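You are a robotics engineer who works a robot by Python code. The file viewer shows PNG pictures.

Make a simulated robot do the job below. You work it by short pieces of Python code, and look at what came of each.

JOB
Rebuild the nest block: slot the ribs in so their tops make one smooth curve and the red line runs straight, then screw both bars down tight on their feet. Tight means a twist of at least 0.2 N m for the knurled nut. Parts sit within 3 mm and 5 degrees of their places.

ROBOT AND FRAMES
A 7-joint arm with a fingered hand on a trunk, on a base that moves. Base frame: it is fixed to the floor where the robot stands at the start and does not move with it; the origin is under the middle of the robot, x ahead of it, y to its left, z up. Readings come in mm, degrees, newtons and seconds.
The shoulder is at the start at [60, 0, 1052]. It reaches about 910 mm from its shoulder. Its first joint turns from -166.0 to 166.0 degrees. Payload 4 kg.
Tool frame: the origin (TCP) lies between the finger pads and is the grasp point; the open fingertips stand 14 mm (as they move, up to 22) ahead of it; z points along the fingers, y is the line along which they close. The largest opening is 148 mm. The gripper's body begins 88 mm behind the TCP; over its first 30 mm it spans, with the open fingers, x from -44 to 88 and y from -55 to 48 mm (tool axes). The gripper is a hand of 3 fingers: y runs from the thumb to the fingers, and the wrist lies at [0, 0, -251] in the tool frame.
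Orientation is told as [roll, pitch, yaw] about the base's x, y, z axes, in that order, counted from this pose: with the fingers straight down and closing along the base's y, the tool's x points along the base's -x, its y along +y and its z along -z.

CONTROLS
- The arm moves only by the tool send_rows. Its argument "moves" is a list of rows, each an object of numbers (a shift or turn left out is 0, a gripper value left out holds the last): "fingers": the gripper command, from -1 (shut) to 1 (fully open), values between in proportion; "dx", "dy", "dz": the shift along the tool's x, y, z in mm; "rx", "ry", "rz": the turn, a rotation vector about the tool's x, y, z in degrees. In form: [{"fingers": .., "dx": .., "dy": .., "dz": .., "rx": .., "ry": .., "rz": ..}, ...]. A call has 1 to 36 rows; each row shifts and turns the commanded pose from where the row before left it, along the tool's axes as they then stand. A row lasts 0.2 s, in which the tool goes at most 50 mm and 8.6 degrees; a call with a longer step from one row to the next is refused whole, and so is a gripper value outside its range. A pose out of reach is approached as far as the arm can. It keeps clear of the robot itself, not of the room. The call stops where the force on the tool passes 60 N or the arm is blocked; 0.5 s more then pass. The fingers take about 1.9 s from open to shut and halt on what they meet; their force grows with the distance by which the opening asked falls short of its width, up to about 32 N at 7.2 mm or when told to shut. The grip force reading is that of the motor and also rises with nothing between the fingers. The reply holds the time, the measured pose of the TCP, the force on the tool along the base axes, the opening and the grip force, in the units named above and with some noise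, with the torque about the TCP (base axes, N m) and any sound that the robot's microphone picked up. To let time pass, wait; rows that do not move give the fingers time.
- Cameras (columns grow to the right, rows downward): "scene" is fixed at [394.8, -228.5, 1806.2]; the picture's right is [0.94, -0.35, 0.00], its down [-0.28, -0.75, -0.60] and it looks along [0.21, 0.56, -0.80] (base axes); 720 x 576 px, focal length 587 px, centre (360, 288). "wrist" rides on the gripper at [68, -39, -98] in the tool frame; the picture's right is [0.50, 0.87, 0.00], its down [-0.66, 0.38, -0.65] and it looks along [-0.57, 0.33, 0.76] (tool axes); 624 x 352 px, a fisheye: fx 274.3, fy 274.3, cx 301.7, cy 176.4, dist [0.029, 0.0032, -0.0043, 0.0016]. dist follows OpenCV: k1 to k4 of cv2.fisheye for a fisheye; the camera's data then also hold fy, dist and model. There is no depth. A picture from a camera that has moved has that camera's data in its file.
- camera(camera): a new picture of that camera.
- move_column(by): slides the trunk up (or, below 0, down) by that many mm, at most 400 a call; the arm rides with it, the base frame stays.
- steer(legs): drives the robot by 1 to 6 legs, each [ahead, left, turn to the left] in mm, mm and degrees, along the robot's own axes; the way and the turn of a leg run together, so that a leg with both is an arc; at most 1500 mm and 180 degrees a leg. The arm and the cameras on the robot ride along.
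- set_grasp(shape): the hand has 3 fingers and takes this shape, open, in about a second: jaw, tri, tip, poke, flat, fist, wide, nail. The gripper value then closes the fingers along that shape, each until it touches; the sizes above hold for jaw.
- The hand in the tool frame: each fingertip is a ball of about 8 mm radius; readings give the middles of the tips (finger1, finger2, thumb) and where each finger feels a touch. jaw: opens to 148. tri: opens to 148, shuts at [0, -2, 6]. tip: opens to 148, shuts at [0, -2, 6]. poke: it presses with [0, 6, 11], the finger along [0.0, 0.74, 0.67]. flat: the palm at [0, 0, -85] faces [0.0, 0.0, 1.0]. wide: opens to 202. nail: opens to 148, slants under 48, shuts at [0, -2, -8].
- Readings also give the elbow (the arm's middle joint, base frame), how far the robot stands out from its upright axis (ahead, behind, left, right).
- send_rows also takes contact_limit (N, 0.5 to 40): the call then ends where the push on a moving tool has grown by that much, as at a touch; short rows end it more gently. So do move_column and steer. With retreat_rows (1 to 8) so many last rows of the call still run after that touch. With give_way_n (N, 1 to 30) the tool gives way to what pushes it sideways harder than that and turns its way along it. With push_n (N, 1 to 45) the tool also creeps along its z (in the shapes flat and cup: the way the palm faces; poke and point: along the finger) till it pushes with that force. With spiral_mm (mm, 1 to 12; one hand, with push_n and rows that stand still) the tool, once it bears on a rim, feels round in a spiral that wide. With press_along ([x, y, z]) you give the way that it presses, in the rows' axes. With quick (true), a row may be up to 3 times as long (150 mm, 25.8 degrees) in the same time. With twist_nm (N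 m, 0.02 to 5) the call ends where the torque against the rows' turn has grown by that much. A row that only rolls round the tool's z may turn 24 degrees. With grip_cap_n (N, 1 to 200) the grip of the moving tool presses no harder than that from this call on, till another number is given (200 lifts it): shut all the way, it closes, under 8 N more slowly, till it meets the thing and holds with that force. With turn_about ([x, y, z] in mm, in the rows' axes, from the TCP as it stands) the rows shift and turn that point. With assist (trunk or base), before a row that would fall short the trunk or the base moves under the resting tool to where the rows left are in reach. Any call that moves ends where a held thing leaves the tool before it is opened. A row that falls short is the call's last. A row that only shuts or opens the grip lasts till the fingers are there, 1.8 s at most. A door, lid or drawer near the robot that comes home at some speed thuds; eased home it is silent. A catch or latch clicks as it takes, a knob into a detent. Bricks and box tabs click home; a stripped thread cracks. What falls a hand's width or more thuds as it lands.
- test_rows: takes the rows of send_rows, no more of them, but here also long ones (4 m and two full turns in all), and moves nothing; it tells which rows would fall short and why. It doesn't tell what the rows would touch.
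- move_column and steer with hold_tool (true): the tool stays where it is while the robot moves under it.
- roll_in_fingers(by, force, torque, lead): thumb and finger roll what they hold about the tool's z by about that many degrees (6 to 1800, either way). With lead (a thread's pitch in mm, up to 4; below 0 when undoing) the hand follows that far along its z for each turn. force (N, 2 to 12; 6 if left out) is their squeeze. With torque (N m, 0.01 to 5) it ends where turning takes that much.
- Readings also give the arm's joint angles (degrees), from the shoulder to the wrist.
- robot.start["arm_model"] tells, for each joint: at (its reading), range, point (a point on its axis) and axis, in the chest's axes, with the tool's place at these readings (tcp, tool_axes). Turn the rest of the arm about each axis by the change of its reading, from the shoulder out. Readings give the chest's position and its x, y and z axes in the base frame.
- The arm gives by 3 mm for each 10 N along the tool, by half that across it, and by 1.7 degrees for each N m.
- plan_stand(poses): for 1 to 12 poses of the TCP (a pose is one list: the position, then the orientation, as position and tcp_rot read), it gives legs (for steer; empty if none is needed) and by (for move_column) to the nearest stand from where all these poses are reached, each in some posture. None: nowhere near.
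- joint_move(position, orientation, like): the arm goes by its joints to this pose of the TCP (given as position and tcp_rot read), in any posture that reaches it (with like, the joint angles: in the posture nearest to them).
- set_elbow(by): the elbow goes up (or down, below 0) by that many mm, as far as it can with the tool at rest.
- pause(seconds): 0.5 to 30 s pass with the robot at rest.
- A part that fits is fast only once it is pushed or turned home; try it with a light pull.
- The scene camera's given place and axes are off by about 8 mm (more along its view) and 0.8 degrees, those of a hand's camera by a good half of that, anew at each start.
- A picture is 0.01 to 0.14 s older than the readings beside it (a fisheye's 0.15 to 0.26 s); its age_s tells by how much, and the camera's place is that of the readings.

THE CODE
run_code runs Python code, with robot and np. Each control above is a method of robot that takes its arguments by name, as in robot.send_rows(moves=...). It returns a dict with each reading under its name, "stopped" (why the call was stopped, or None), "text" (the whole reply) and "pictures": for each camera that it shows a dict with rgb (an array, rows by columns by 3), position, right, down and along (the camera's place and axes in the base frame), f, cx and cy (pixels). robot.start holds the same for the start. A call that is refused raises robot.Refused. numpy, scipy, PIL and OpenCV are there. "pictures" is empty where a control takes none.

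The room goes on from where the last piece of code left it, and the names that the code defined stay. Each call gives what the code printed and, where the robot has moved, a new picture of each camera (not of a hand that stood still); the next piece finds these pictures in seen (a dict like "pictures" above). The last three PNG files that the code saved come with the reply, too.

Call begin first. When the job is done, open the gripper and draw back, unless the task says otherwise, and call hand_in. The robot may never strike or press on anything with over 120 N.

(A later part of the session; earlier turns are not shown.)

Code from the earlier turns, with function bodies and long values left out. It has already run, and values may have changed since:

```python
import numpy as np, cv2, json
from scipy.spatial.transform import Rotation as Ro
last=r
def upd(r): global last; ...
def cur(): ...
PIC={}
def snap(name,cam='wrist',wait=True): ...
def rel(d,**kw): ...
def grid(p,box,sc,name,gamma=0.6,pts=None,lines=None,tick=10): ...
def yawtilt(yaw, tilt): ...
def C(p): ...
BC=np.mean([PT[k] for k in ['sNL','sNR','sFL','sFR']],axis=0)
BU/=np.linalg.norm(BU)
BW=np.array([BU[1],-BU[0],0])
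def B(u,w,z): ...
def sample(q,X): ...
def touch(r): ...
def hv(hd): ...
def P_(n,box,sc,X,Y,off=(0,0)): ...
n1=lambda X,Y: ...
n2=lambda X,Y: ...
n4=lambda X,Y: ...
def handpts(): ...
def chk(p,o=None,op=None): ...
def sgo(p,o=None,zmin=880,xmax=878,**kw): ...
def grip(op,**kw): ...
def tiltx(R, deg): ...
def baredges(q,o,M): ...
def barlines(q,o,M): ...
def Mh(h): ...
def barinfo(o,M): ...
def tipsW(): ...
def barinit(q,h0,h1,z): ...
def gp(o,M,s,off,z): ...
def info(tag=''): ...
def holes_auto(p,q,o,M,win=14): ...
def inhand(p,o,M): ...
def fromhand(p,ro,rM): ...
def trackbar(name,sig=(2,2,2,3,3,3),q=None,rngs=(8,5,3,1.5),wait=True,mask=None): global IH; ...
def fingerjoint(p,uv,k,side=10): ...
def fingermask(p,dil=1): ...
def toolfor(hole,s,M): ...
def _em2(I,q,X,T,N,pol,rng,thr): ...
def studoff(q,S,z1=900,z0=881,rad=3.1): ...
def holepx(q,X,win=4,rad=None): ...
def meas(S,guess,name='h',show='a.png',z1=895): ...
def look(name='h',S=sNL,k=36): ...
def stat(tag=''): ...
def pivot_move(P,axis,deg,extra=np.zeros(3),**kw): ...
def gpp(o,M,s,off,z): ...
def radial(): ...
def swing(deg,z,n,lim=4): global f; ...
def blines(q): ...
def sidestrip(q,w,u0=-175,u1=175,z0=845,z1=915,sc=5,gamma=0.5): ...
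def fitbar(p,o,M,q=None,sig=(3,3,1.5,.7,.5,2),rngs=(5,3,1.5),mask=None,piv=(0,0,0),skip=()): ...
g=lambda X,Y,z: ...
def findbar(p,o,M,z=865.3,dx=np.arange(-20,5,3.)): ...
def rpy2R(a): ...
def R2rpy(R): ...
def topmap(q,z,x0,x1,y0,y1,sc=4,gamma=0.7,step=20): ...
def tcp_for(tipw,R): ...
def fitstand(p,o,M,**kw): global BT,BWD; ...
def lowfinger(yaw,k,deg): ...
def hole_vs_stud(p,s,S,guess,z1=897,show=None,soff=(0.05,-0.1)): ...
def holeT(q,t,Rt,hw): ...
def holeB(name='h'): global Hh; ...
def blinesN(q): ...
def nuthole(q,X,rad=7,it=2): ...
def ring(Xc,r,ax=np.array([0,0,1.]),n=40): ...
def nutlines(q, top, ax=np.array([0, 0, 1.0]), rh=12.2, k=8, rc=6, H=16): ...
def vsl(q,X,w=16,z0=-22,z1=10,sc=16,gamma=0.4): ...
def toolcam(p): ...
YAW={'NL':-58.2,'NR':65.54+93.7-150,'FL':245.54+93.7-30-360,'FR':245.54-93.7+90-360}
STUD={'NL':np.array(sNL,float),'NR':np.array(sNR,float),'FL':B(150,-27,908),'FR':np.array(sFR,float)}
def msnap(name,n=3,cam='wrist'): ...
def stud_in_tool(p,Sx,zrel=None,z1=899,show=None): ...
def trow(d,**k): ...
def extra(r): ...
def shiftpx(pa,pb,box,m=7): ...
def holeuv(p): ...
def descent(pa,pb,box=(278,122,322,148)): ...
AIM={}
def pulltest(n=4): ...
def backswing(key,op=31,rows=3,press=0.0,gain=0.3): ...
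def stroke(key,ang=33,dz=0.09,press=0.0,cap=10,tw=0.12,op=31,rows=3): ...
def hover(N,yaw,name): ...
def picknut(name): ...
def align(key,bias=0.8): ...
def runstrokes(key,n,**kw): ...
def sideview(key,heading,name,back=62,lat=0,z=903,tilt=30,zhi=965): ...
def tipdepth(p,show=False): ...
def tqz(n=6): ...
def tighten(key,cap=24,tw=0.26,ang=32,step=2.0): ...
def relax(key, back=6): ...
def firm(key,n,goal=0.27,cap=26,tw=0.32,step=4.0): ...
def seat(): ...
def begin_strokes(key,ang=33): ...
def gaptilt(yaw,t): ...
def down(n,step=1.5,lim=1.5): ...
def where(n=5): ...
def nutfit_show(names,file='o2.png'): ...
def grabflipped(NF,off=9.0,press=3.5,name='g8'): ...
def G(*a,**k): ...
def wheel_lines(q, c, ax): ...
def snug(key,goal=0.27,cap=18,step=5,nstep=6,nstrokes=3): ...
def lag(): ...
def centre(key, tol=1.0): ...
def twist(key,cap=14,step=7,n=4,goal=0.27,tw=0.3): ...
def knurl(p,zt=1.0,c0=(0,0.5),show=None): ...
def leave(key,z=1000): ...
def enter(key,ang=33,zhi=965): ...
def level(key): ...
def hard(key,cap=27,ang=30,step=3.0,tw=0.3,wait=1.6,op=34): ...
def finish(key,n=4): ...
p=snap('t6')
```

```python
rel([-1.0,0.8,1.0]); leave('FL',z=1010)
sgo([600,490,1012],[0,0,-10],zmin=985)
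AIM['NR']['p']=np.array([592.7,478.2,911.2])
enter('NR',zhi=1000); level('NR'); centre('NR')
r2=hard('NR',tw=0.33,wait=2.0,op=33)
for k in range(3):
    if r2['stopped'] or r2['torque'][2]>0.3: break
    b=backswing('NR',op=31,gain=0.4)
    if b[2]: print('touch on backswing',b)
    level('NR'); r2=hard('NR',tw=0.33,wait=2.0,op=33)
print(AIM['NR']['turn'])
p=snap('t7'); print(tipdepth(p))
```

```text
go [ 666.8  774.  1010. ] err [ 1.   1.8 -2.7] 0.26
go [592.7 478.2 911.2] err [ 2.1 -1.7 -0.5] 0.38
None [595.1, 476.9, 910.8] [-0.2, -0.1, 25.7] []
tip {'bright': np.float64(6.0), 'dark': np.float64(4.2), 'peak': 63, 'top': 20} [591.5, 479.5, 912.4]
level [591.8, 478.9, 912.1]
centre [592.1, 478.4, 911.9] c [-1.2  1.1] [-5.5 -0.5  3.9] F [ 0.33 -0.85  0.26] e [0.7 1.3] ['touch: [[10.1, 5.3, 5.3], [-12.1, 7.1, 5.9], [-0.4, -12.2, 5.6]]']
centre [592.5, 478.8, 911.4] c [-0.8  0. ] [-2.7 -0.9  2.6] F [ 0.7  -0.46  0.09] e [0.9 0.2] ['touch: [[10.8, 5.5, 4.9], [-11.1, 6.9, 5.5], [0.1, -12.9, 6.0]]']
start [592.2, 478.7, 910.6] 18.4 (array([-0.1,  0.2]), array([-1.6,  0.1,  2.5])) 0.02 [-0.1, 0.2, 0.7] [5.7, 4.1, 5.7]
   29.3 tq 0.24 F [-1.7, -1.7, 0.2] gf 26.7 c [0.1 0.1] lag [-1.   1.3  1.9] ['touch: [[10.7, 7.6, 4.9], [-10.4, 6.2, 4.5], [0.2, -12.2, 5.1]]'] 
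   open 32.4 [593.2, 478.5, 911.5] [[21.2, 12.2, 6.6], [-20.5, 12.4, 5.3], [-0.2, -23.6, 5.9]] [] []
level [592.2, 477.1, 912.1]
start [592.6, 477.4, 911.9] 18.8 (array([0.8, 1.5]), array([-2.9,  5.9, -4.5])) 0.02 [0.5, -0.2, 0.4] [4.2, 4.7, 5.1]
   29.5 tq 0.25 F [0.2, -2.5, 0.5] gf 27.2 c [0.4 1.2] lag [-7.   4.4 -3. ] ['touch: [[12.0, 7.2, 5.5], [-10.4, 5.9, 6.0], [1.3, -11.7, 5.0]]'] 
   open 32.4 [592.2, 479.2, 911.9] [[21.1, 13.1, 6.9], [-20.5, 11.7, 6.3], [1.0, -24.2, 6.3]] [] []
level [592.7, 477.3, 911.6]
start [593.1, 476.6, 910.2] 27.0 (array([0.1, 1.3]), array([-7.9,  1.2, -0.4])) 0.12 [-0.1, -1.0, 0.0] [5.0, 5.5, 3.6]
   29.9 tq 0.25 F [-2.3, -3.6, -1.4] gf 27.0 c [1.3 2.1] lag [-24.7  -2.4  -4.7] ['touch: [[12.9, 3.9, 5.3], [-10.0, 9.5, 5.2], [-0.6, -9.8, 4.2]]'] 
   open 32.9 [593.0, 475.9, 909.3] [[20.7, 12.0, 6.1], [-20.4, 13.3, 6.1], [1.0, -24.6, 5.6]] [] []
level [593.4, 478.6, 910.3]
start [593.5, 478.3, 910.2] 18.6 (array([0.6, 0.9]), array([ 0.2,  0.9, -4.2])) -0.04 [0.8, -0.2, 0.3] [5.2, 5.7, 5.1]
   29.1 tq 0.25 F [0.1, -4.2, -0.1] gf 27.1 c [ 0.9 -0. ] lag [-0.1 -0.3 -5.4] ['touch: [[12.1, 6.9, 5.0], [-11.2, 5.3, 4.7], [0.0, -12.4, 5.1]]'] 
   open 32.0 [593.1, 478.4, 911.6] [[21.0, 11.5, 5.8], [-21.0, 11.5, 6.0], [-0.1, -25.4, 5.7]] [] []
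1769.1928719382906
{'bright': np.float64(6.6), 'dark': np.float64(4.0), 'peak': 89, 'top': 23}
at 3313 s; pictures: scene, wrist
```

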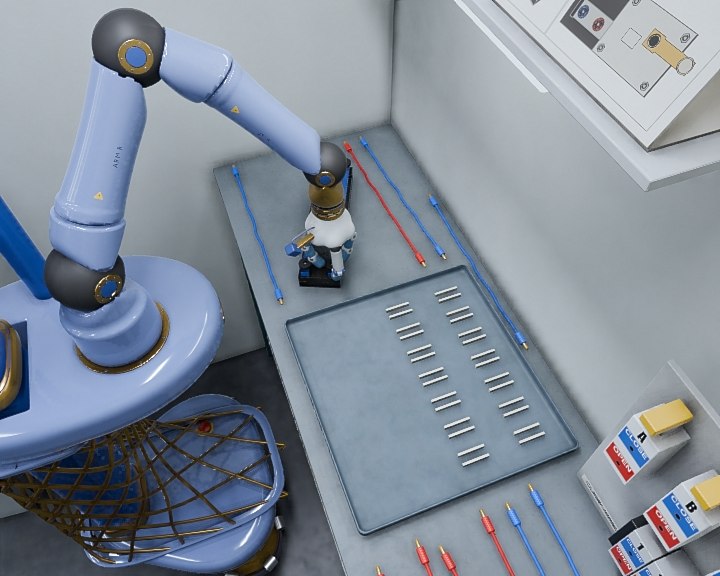

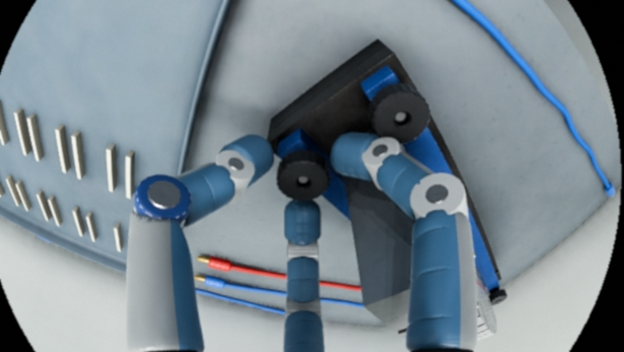

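```python
print(cur())
```

```text
(array([593.1, 478.4, 911.6]), array([[-1.  ,  0.08, -0.  ],
       [ 0.08,  1.  , -0.  ],
       [ 0.  , -0.  , -1.  ]]))
at 3313 s; pictures: none, as the robot has not moved
```

```python
for i in range(2):
    print(backswing('NR',op=31,gain=0.4)); level('NR')
    p=snap('nr_a%d'%i); print(tipdepth(p))
    r=hard('NR',tw=0.33,wait=2.0,op=33)
    print(r['stopped'])
    if r['stopped']: break
print(AIM['NR']['turn'])
```

```text
([593.1, 477.9, 911.6], [-0.2, 0.0, 25.6], [], [])
level [592.3, 477.3, 911.5]
{'bright': np.float64(6.5), 'dark': np.float64(3.8), 'peak': 72, 'top': 19}
start [593.1, 476.7, 911.2] 27.1 (array([0. , 0.4]), array([-0.2,  0.2, -1.3])) 0.07 [0.8, -3.2, -0.5] [5.4, 4.8, 5.2]
   30.3 tq -0.13 F [-23.3, -19.0, -0.1] gf 26.9 c [-26.1  32.7] lag [ -78.3 -217.4   33.4] ['touch: [-, -, [-2.3, -8.8, 1.8]]'] 
   open 32.8 [576.4, 459.1, 915.5] [[21.6, 12.6, 6.3], [-15.8, 1.5, 1.9], [0.3, -25.5, 6.5]] ['touch: [-, [-17.3, 7.9, 5.2], -]'] []
None
([593.9, 479.4, 909.2], [0.1, -0.1, 27.8], [], [])
level [593.7, 478.4, 911.4]
{'bright': np.float64(6.7), 'dark': np.float64(4.2), 'peak': 59, 'top': 19}
start [593.0, 477.9, 910.7] 19.0 (array([0.6, 0.7]), array([-2.9,  2.5, -0.6])) -0.07 [-0.6, 0.2, -0.4] [5.0, 5.4, 5.0]
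   28.8 tq 0.28 F [-1.2, -1.5, -0.1] gf 26.9 c [1.1 0.4] lag [-1.   1.4 -2.4] ['touch: [[11.6, 7.4, 5.1], [-10.8, 5.7, 5.4], [0.1, -11.8, 5.1]]'] ['stopped in row 10: the torque grew by the amount asked; the commanded pose is now the measured one']
   open 33.7 [593.3, 477.8, 910.5] [[21.2, 11.4, 4.0], [-21.1, 11.4, 6.3], [-0.3, -24.4, 6.4]] [] []
stopped in row 10: the torque grew by the amount asked; the commanded pose is now the measured one
1828.290540632969
at 3344 s; pictures: scene, wrist
```

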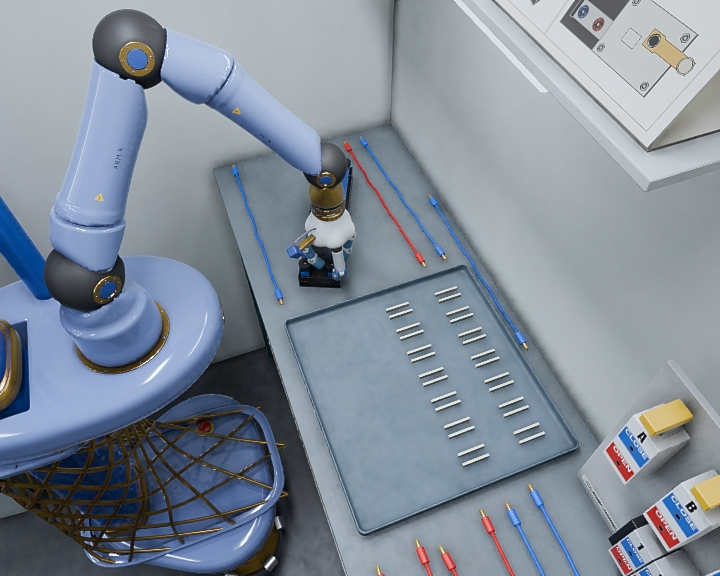

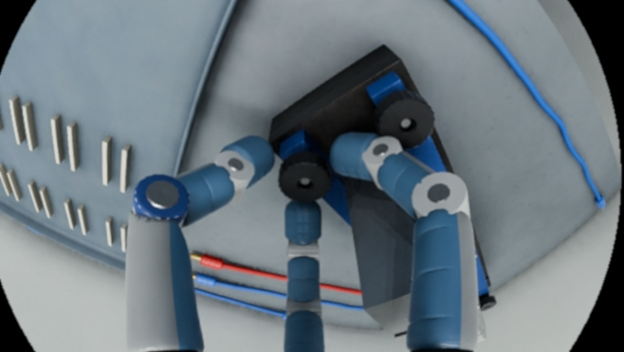

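```python
print(backswing('NR',op=31,gain=0.4)); level('NR')
p=snap('nr_b'); print(tipdepth(p))
print(upd(robot.pause(seconds=1.0))['torque'])
```

```text
([592.2, 476.3, 909.3], [0.0, 0.1, 25.6], [], [])
level [591.9, 478.9, 912.5]
{'bright': np.float64(6.5), 'dark': np.float64(3.5), 'peak': 71, 'top': 22}
[0.01, -0.03, 0.0]
at 3351 s; pictures: scene, wrist
```

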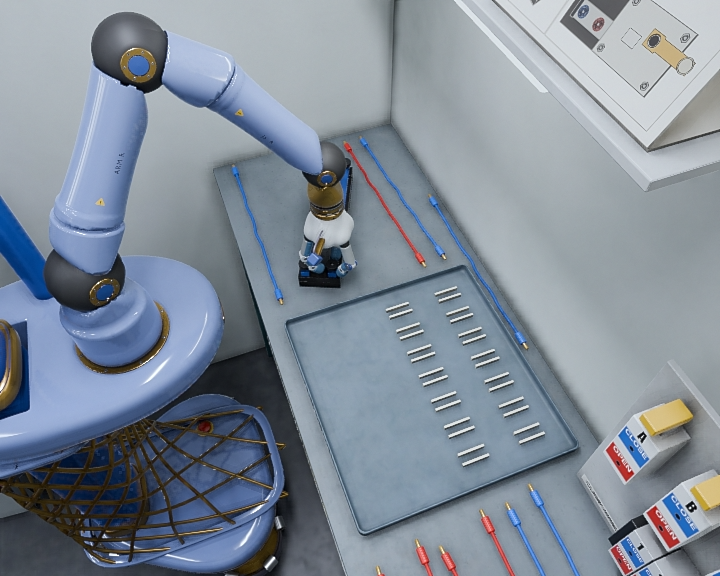

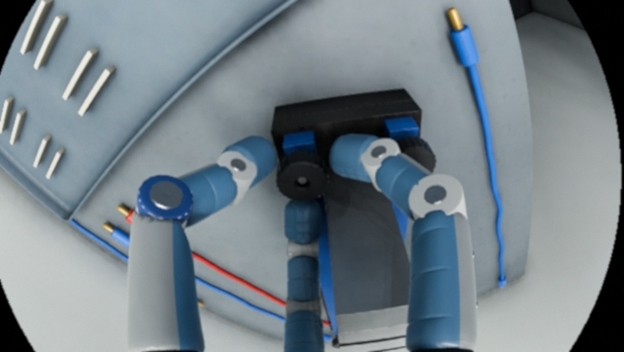

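```python
leave('NR',z=1010)
sgo([680,620,1012],[0,0,-70],zmin=985); sgo([716,750,1005],[0,0,YAW['FR']],zmin=985)
ps=snap('s_chk','scene')
print('block near end',shiftpx(PIC['s0'],ps,(296,276,344,292)))
print('ref lead',shiftpx(PIC['s0'],ps,(268,285,292,310)))
print(last['position'],last['tcp_rot'])
```

```text
go [591.9 478.9 937.4] err [ 2.4 -1.9  0. ] 0.0
go [ 591.9  478.9 1010. ] err [ 2.4 -0.9  0.9] 0.15
go [ 680.  620. 1012.] err [-5.   3.5 -0.9] 0.42
go [ 716.  750. 1005.] err [-1.4  2.6  0.5] 0.58
block near end (array([-0.  , -0.04]), np.float32(0.98952043))
ref lead (array([0.  , 0.02]), np.float32(0.9910015))
[714.5, 752.3, 1005.8] [-0.3, -0.2, -118.0]
at 3359 s; pictures: scene, wrist
```

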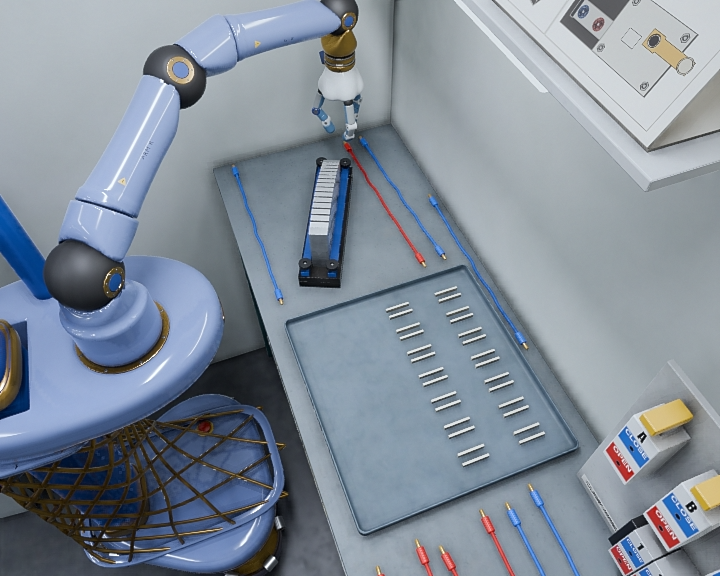

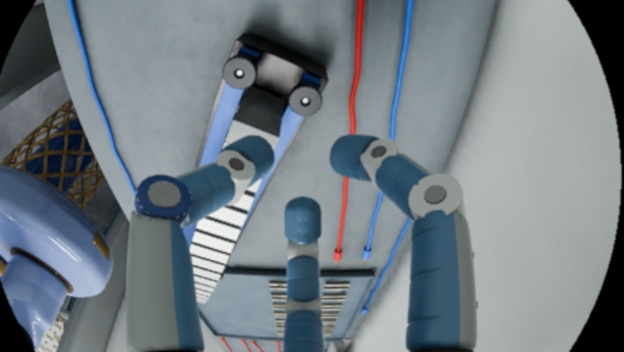

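```python
enter('FR',zhi=985); level('FR'); centre('FR')
r=hard('FR',tw=0.3,wait=1.7,op=33)
print(r['stopped'])
```

```text
go [716.1 751.4 985. ] err [ 3.2  0.7 -0.9] 0.43
go [716.1 751.4 933.3] err [-2.1 -4.7  0.3] 0.27
None [716.2, 751.3, 913.8] [0.0, 0.2, -102.2] []
tip {'bright': np.float64(6.5), 'dark': np.float64(5.5), 'peak': 168, 'top': 63} [717.5, 752.5, 911.2]
level [715.3, 752.1, 911.7]
centre [715.5, 752.3, 911.5] c [ 0.9 -0.2] [ 3.7  0.7 -3.5] F [ 0.97  0.56 -0.04] e [0.2 1.1] ['touch: [[11.3, 7.2, 6.1], [-10.7, 7.7, 6.1], [0.1, -11.4, 6.1]]']
centre [715.4, 752.0, 911.3] c [0.8 1.5] [-3.2  5.9 -2.7] F [ 0.35 -0.53  0.28] e [1.7 0.3] ['touch: [[12.5, 7.5, 4.7], [-10.9, 6.9, 5.7], [-0.2, -12.1, 6.4]]']
centre [718.0, 751.9, 910.5] c [-0.1 -0.3] [-1.2  0.2 -0.4] F [-0.38 -0.26 -0.14] e [-0.4 -0.1] ['touch: [[10.8, 7.2, 6.0], [-9.6, 6.6, 5.5], [-0.3, -13.2, 6.0]]']
start [716.2, 750.6, 911.5] 26.8 (array([0.2, 0.2]), array([-0.3,  0.7, -2.6])) -0.02 [-2.1, -0.1, -0.8] [5.0, 5.3, 5.3]
   27.8 tq 0.32 F [1.8, 2.6, -0.3] gf 27.3 c [-2.3  0.4] lag [-12.9 -15.8   5.7] ['touch: [[9.7, 5.0, 4.1], [-10.3, 8.7, 6.4], [-0.8, -11.3, 4.2]]'] ['stopped in row 10: the torque grew by the amount asked; the commanded pose is now the measured one']
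   open 32.1 [717.6, 752.8, 911.9] [[20.8, 12.3, 5.6], [-20.5, 12.5, 5.4], [0.4, -24.2, 6.6]] [] []
stopped in row 10: the torque grew by the amount asked; the commanded pose is now the measured one
at 3389 s; pictures: scene, wrist
```

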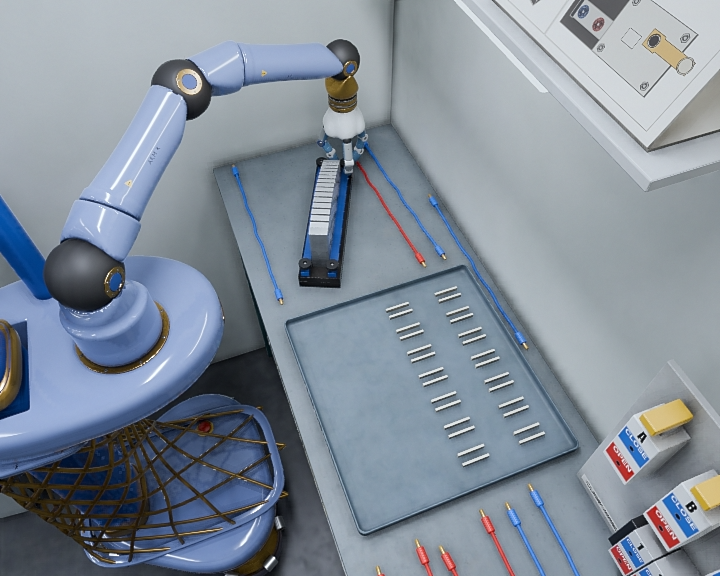

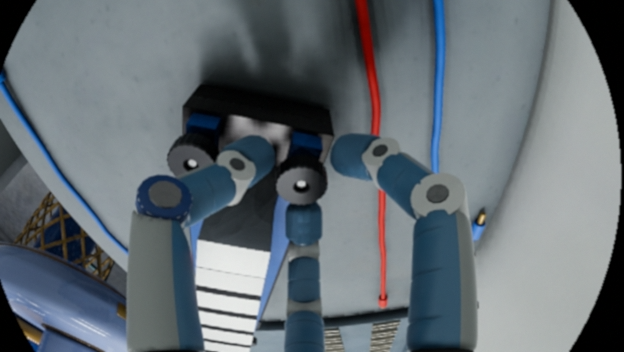

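```python
print(backswing('FR',op=31,gain=0.4)); level('FR')
leave('FR',z=1010)
sgo([640,620,1015],[0,0,-85],zmin=985)
sgo([543,500,1012],[0,0,YAW['NL']],zmin=985); enter('NL',zhi=1000); level('NL'); centre('NL')
r=hard('NL',tw=0.3,wait=1.7,op=33)
print(r['stopped'])
```

```text
([717.3, 752.3, 911.4], [0.0, -0.3, -101.5], [], [])
level [715.9, 752.4, 910.6]
go [ 715.8  752.4 1010. ] err [ 2.8  0.4 -1.4] 0.15
go [ 543.  500. 1012.] err [-0.7 -2.4  1.5] 0.33
None [542.1, 499.5, 909.1] [0.1, -0.1, -41.7] []
tip {'bright': np.float64(5.7), 'dark': np.float64(4.5), 'peak': 95, 'top': 31} [543.4, 499.2, 909.4]
level [542.8, 499.8, 910.9]
centre [542.6, 499.7, 910.7] c [1.  1.2] [ 1.3  5.5 -3.9] F [-0.97  0.   -0.24] e [-0.2  1.6] ['touch: [[11.5, 7.2, 6.1], [-11.3, 6.3, 4.8], [-0.1, -11.0, 6.1]]']
centre [543.3, 500.6, 911.3] c [-0.  -0.6] [ 3.  -1.2 -0.2] F [-0.74  0.14  0.04] e [-0.6 -0.4] ['touch: [[10.9, 5.6, 5.8], [-11.3, 6.0, 6.1], [-0.4, -12.9, 5.1]]']
start [543.3, 500.6, 911.0] 18.7 (array([ 0.9, -0.6]), array([ 4.8,  1.4, -3.2])) 0.0 [0.0, -0.4, -0.1] [6.4, 4.9, 4.9]
   26.4 tq 0.38 F [-2.2, 2.7, -0.2] gf 26.9 c [-2.7 -0.4] lag [-15.1 -13.9   9.5] ['touch: [[9.9, 4.1, 5.2], [-11.8, 8.1, 6.1], [-0.6, -12.5, 5.4]]'] ['stopped in row 10: the torque grew by the amount asked; the commanded pose is now the measured one']
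   open 31.6 [543.1, 503.6, 909.6] [[20.9, 12.3, 6.1], [-20.8, 13.2, 6.5], [0.1, -24.2, 5.9]] [] []
stopped in row 10: the torque grew by the amount asked; the commanded pose is now the measured one
at 3422 s; pictures: scene, wrist
```

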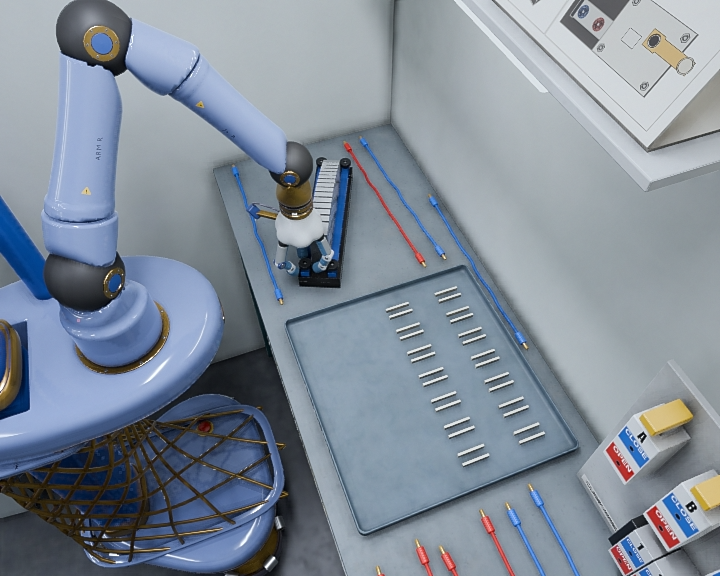

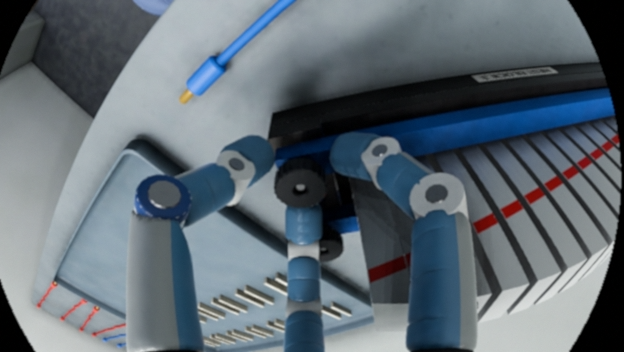

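```python
print(backswing('NL',op=31,gain=0.4)); level('NL')
leave('NL',z=1010)
print(STUD); print(BC,BU,BW)
print([k for k in PIC.keys()][-60:])
```

```text
([541.8, 501.7, 910.2], [-0.1, 0.0, -41.7], [], [])
level [543.5, 501.6, 910.9]
go [ 543.5  501.6 1010. ] err [ 1.8 -3.7  0.5] 0.35
{'NL': array([541.86, 501.08, 908.  ]), 'NR': array([591.01, 478.73, 908.  ]), 'FL': array([666.05, 774.17, 908.  ]), 'FR': array([715.21, 751.82, 908.  ])}
[628.53 626.45   0.  ] [0.41 0.91 0.  ] [ 0.91 -0.41  0.  ]
['m40', 'm41', 'm42', 'f0', 'f1', 'f2', 'f3', 'f4', 'f5', 'f6', 's4', 'f7', 'f8', 's5', 'f9', 'f10', 'f11', 'f12', 'g0', 'g1', 'g2', 'g3', 'g4', 'g5', 'g6', 'g7', 'g8', 'g8h', 'g9', 'g10', 'g11', 'g12', 'g13', 's6', 'g14', 's7', 'g15', 'g16', 's8', 's9', 'h3', 'k5', 'k6a', 'k6b', 'al2', 'refFR', 'c0', 'm50', 'm51', 'm52', 'm53', 'm54', 't0', 'm60', 'm61', 't7', 'nr_a0', 'nr_a1', 'nr_b', 's_chk']
at 3428 s; pictures: scene, wrist
```

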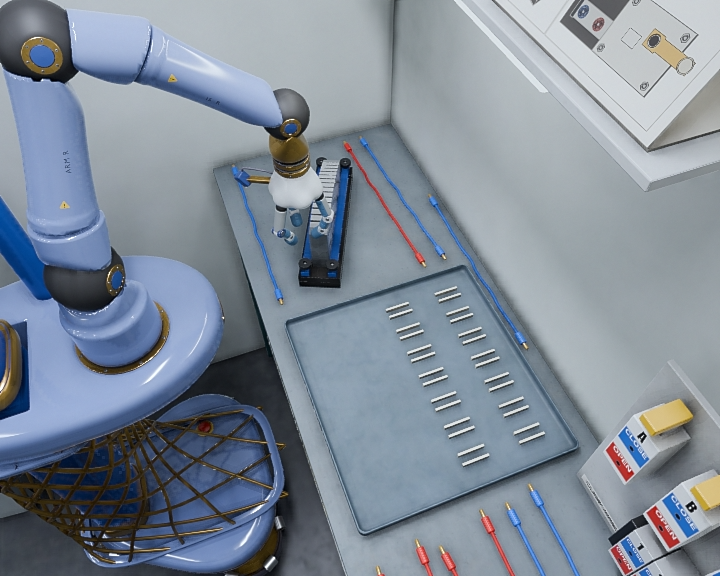

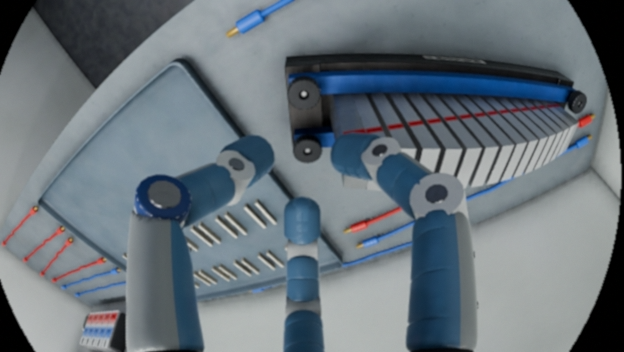

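```python
hd=-24.4
P=STUD['NL']-66*hv(hd); sgo([P[0],P[1],1010],yawtilt(hd-30,30),zmin=975)
im1=sideview('NL',hd,'fin_NL',back=66,z=905)
P=STUD['FL']-66*hv(hd)
im2=sideview('FL',hd,'fin_FL',back=66,z=905)
from PIL import Image
Image.fromarray(np.hstack([im1,im2])).save('fin_left.png')
Image.fromarray(np.vstack([cv2.resize((255*(PIC[k]['rgb']/255.)**0.6).astype(np.uint8),None,fx=2,fy=2,interpolation=cv2.INTER_CUBIC) for k in('fin_NL','fin_FL')])).save('fin_left_raw.png')
```

```text
go [ 481.75  528.35 1010.  ] err [2.35 2.25 1.2 ] 0.84
go [481.75 528.35 965.  ] err [ 1.85  3.95 42.9 ] 0.85
go [481.75 528.35 905.  ] err [ 3.45  3.55 98.1 ] 0.89
elev 36.33739035126994 233.42773149672055
go [485.  531.7 965. ] err [ 2.9  2.6 32.4] 0.85
go [605.94 801.44 965.  ] err [-4.04 -2.34  1.9 ] 0.28
elev 10.595464747583152 194.28961712632903
at 3440 s; pictures: scene, wrist, fin_left.png, fin_left_raw.png
```

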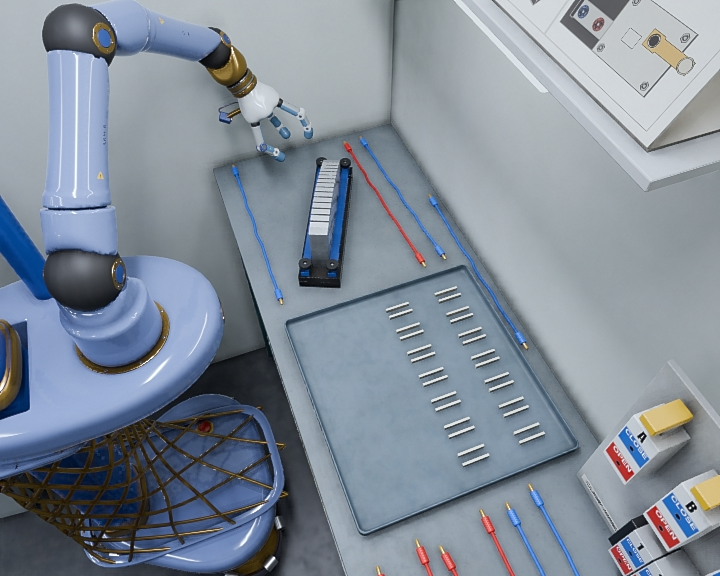

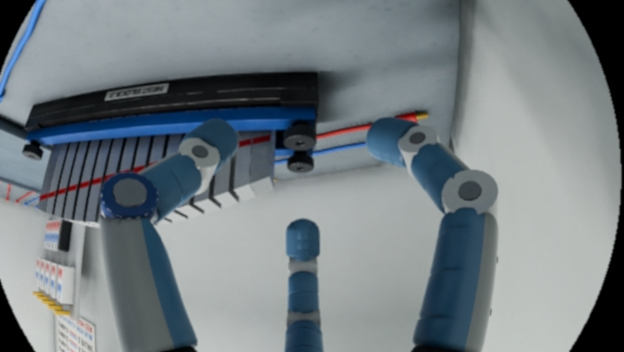

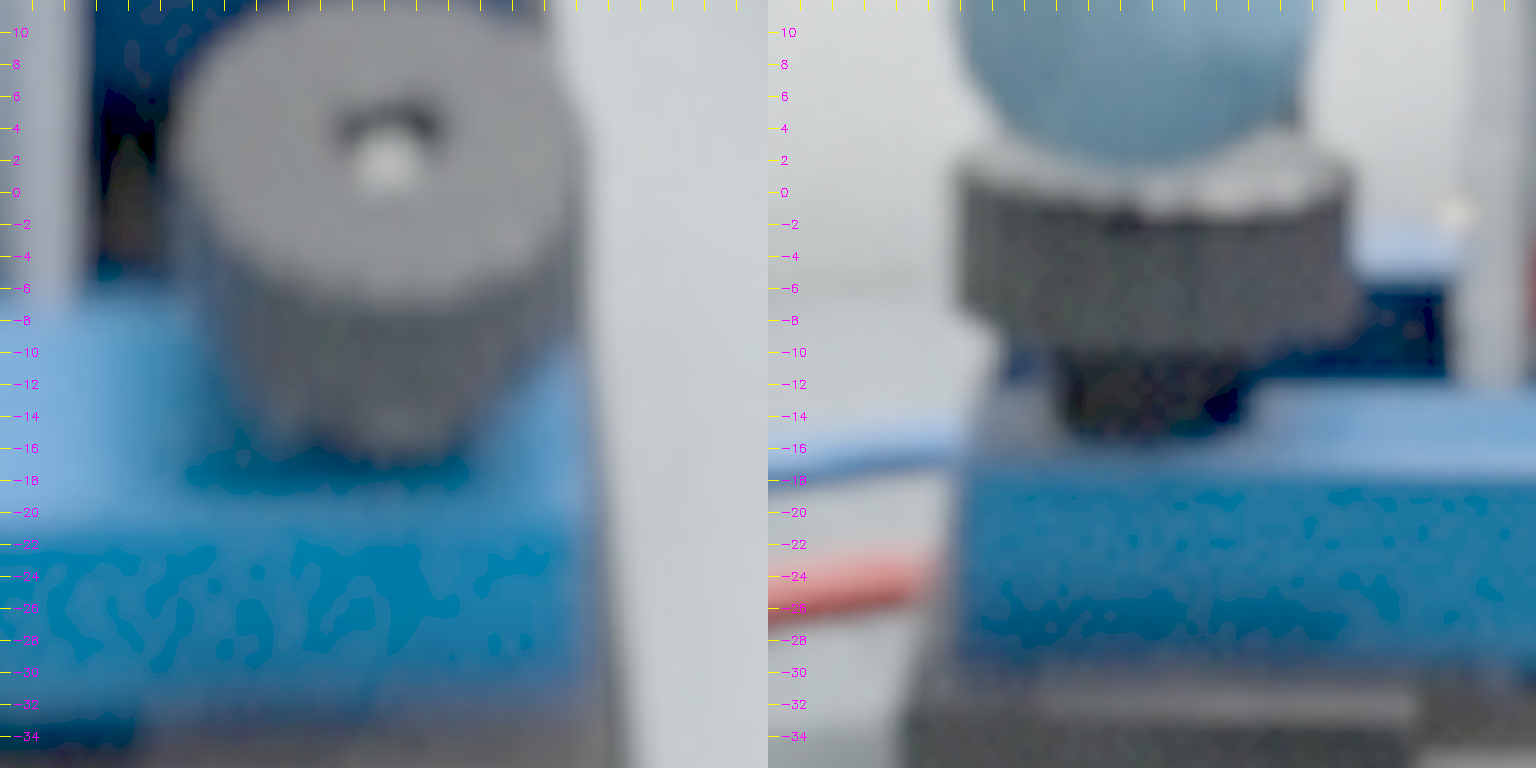

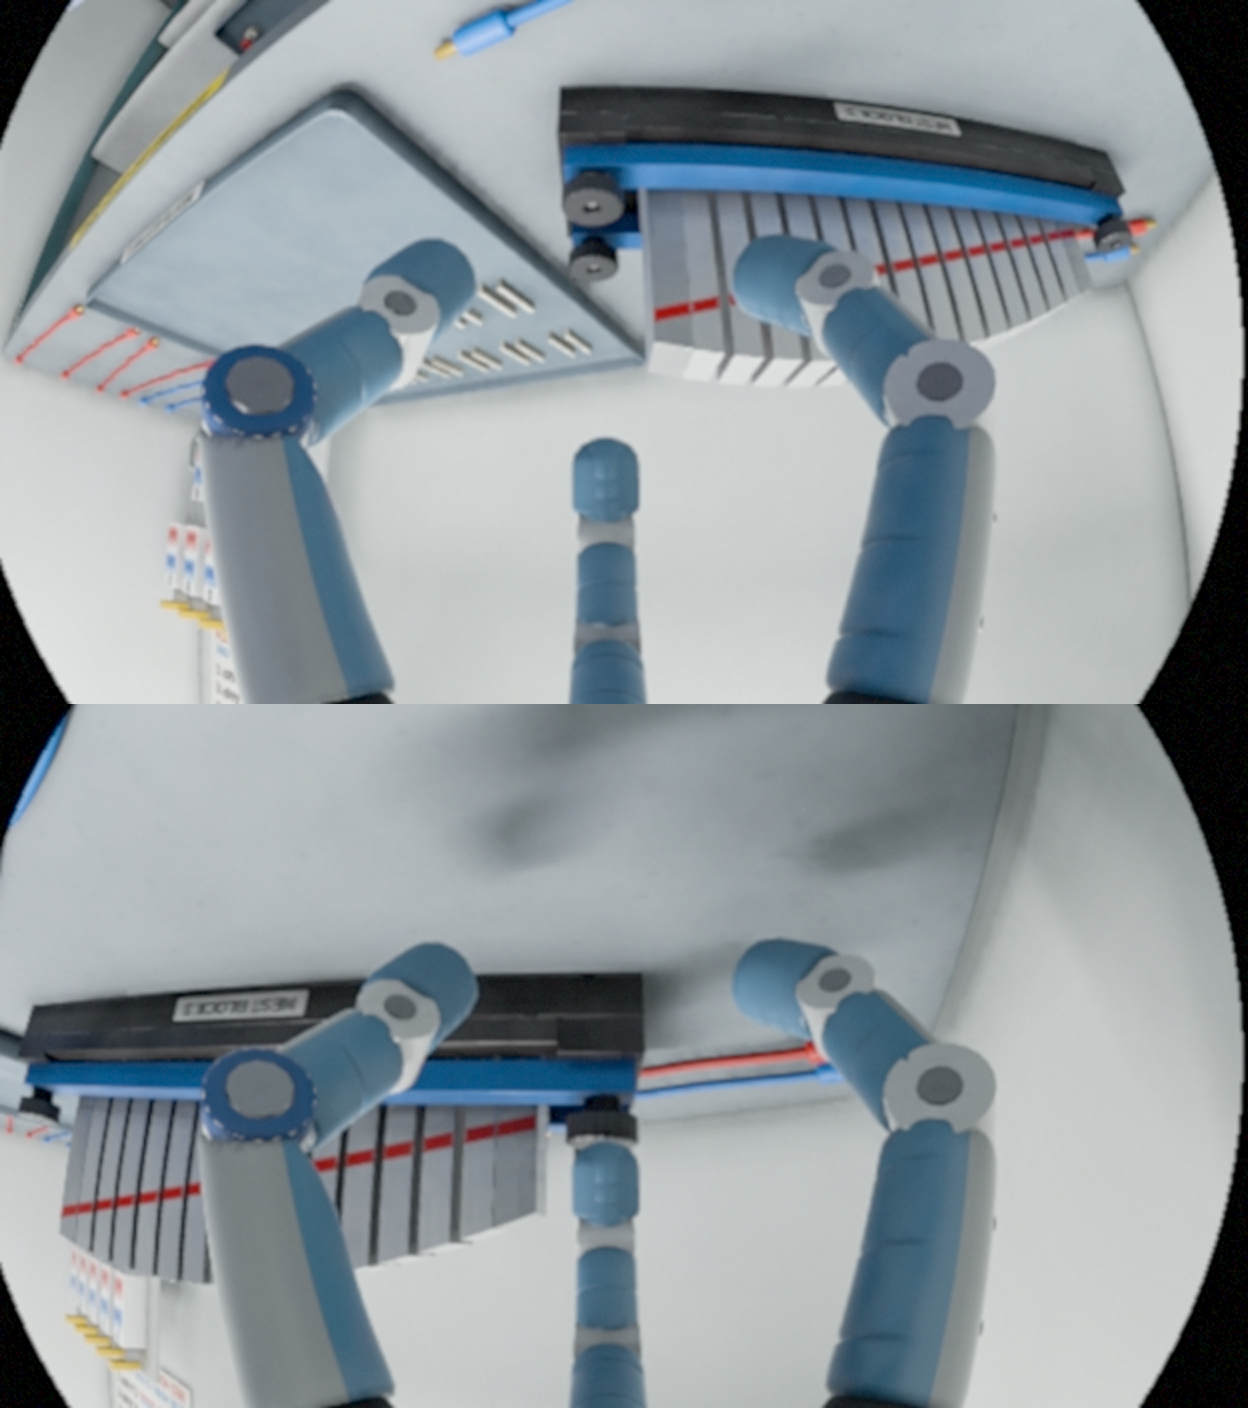

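```python
t,Rc=cur(); sgo([t[0],t[1],1020],Rc,zmin=925)
sgo([560,620,1030],yawtilt(-20,10),zmin=985)
hd=65.6
P=STUD['NR']-70*hv(hd)+27*hv(hd+90)
sgo([P[0],P[1],1020],yawtilt(hd-30,30),zmin=985)
im=sideview('NR',hd,'fin_N',back=70,lat=27,z=908)
q=C(PIC['fin_N'])
ims=[vsl(q,np.r_[STUD[k][:2],908],w=24,z0=-36,z1=12,sc=16) for k in('NL','NR')]
Image.fromarray(np.hstack(ims)).save('fin_near.png')
Image.fromarray(cv2.resize((255*(PIC['fin_N']['rgb']/255.)**0.6).astype(np.uint8)[::-1,::-1],None,fx=2,fy=2,interpolation=cv2.INTER_CUBIC)).save('fin_near_raw.png')
```

```text
go [ 560.  620. 1030.] err [-3.5  2.2 -2.4] 0.39
go [ 537.51  426.14 1020.  ] err [-0.51 -3.44  0.1 ] 0.37
elev 11.538663698184214 199.7867954611864
go [538.4 426.2 965. ] err [-0.2  2.5 -0.1] 0.27
at 3452 s; pictures: scene, wrist, fin_near.png, fin_near_raw.png
```

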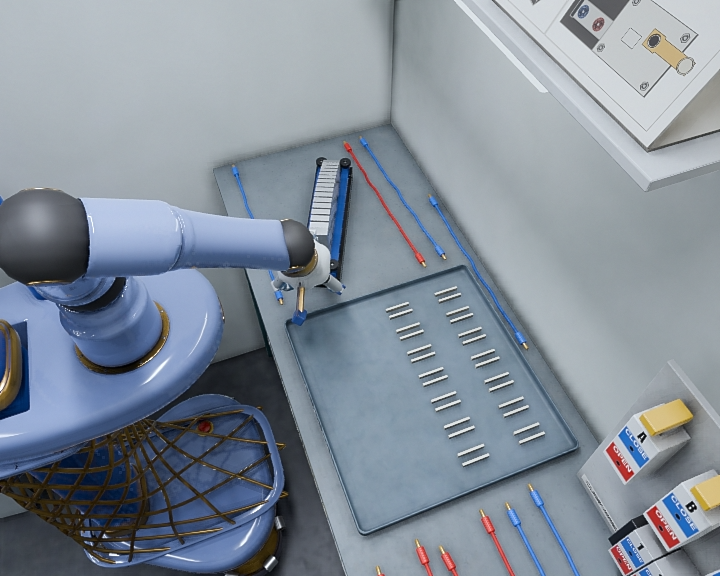

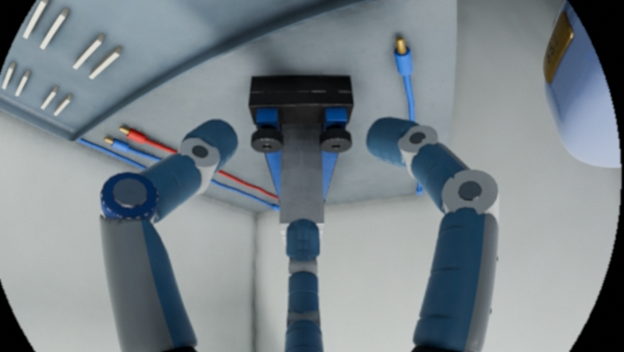

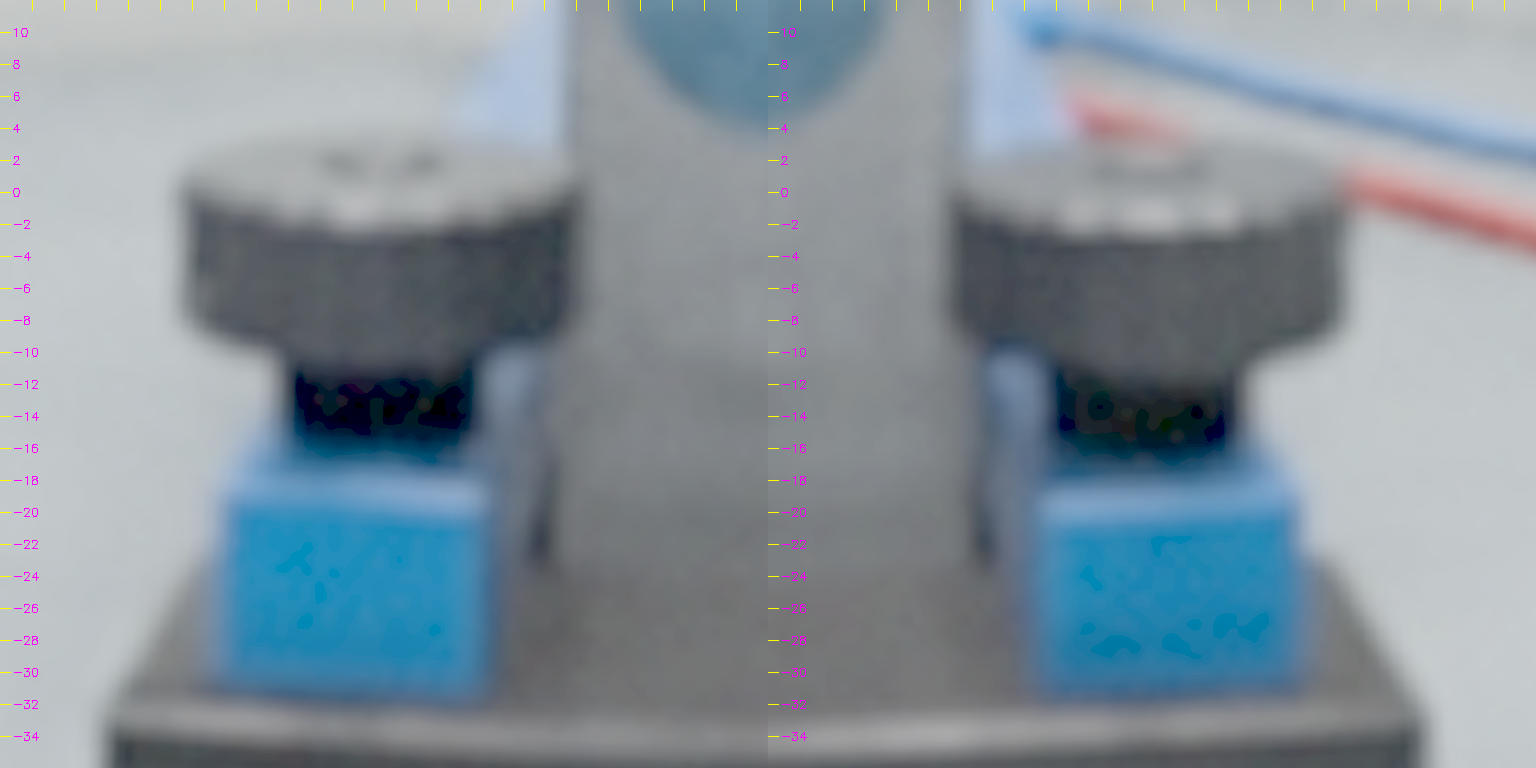

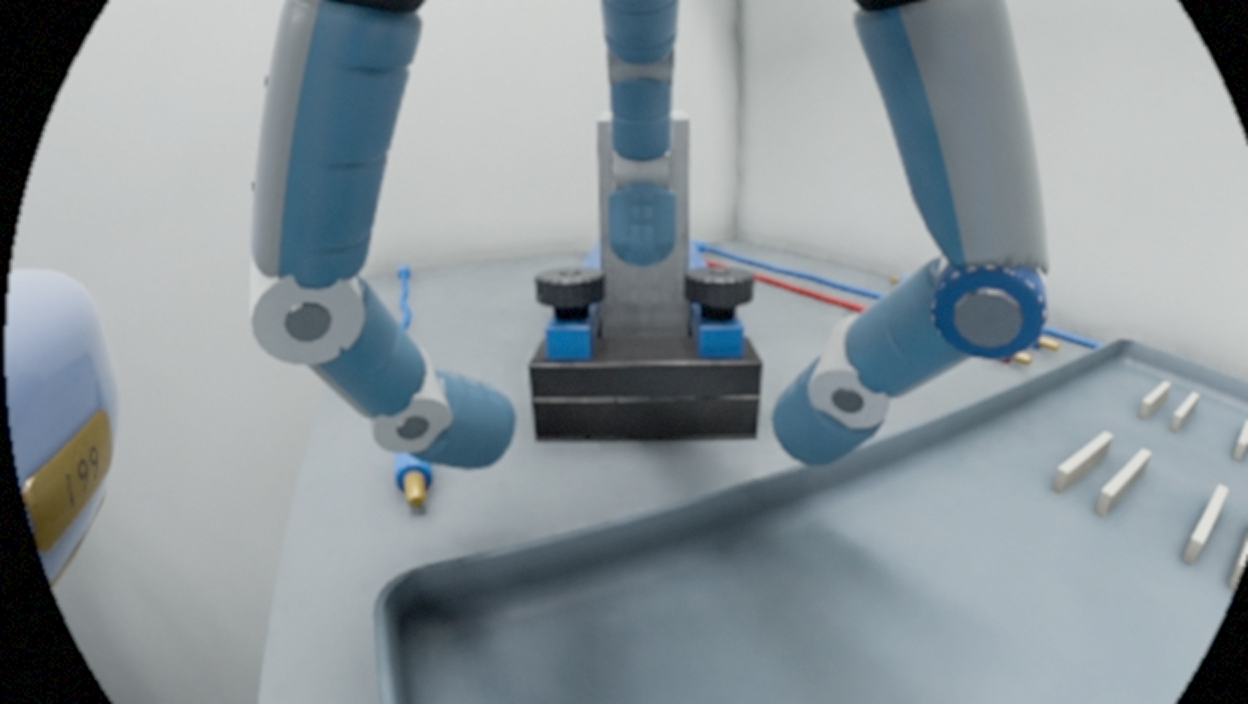

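```python
t,Rc=cur(); sgo([t[0],t[1],1015],Rc,zmin=925)
grip(32)
sgo([592.7,478.2,1012],[0,0,YAW['NR']],zmin=985); enter('NR',zhi=1000); level('NR'); centre('NR')
r=hard('NR',tw=0.32,wait=1.7,op=33)
print(r['stopped'])
```

```text
go [ 538.2  428.7 1015. ] err [ 1.9 -1.2  1.5] 0.22
go [ 592.7  478.2 1012. ] err [-2.7 -2.5 -3. ] 0.32
None [591.8, 477.9, 912.8] [0.0, 0.0, 25.7] []
tip {'bright': np.float64(6.5), 'dark': np.float64(3.8), 'peak': 72, 'top': 20} [592.7, 479.5, 910.8]
level [592.7, 479.6, 910.8]
centre [592.8, 479.5, 910.7] c [ 0.8 -1.2] [ 6.3 -1.9 -3.4] F [ 0.75 -0.33 -0.36] e [-0.  -1.5] ['touch: [[11.9, 7.4, 5.6], [-9.6, 4.7, 5.4], [1.0, -13.6, 6.1]]']
centre [593.7, 477.9, 911.0] c [0.  1.5] [-6.1  7.1 -0.7] F [ 0.01 -0.9   0.  ] e [-0.6  1.1] ['touch: [[11.4, 7.2, 6.1], [-10.9, 5.3, 6.3], [0.4, -12.5, 5.5]]']
centre [591.6, 479.0, 912.0] c [0.6 0.7] [-2.8  3.1 -2.2] F [-1.83 -1.91  0.29] e [-1.3 -0.1] ['touch: [[12.5, 6.9, 6.5], [-11.0, 6.4, 6.1], [2.1, -12.9, 6.3]]']
start [593.0, 478.9, 910.2] 26.6 (array([-0.2,  0.2]), array([-1.3,  0.9, -2.1])) 0.11 [3.2, -1.8, -0.1] [4.8, 4.7, 5.2]
   29.5 tq 0.35 F [3.3, -1.1, -0.3] gf 27.4 c [-0.3  0.8] lag [-9.3 -1.6  0.2] ['touch: [[10.8, 5.8, 3.9], [-10.9, 6.9, 4.4], [-0.2, -12.3, 5.1]]'] 
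   open 32.7 [590.8, 478.7, 912.0] [[21.2, 11.6, 6.0], [-20.8, 12.5, 6.5], [0.4, -23.7, 6.1]] [] []
None
at 3487 s; pictures: scene, wrist
```

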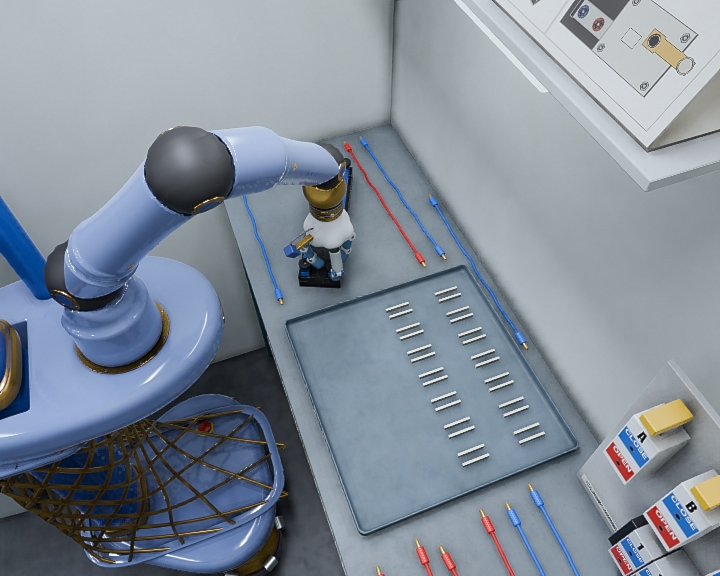

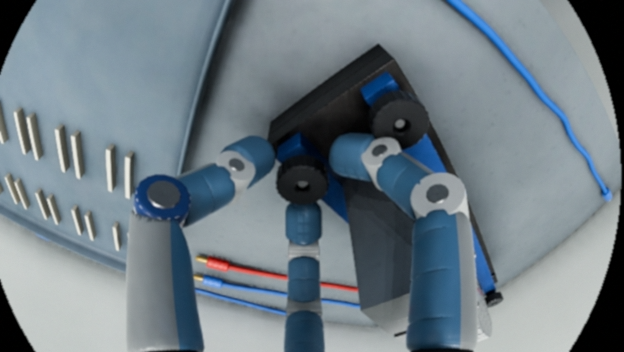

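```python
print(backswing('NR',op=31,gain=0.4)); level('NR')
leave('NR',z=1030)
sgo([560,600,1040],[0,0,-30],zmin=1000)
upd(robot.send_rows(moves=[dict(fingers=1)])); upd(robot.pause(seconds=1.0))
P=B(20,-130,0); hd=-24.4
sgo([P[0],P[1],1010],yawtilt(hd-30,22),zmin=950)
p=snap('fin_side'); q=C(p)
def strip(q,w,z0=845,z1=990,sc=4):
    U,Zz=np.meshgrid(np.arange(175,-175,-1/sc),np.arange(z1,z0,-1/sc))
    return (255*(sample(q,B(U,np.full(U.shape,float(w)),Zz))/255.)**0.6).astype(np.uint8)
Image.fromarray(strip(q,-15)).save('fin_strip.png')
print(last['position'],last['opening'])
```

```text
([591.6, 478.3, 910.6], [-0.2, -0.3, 25.7], [], [])
level [591.5, 478.2, 910.4]
go [ 560.  600. 1040.] err [ 2.1 -1.7 -1.7] 0.2
go [ 518.47  698.47 1010.  ] err [  5.43 -14.37   6.6 ] 5.34
[524.2, 683.6, 1016.5] 147.6
at 3498 s; pictures: scene, wrist, fin_strip.png
```

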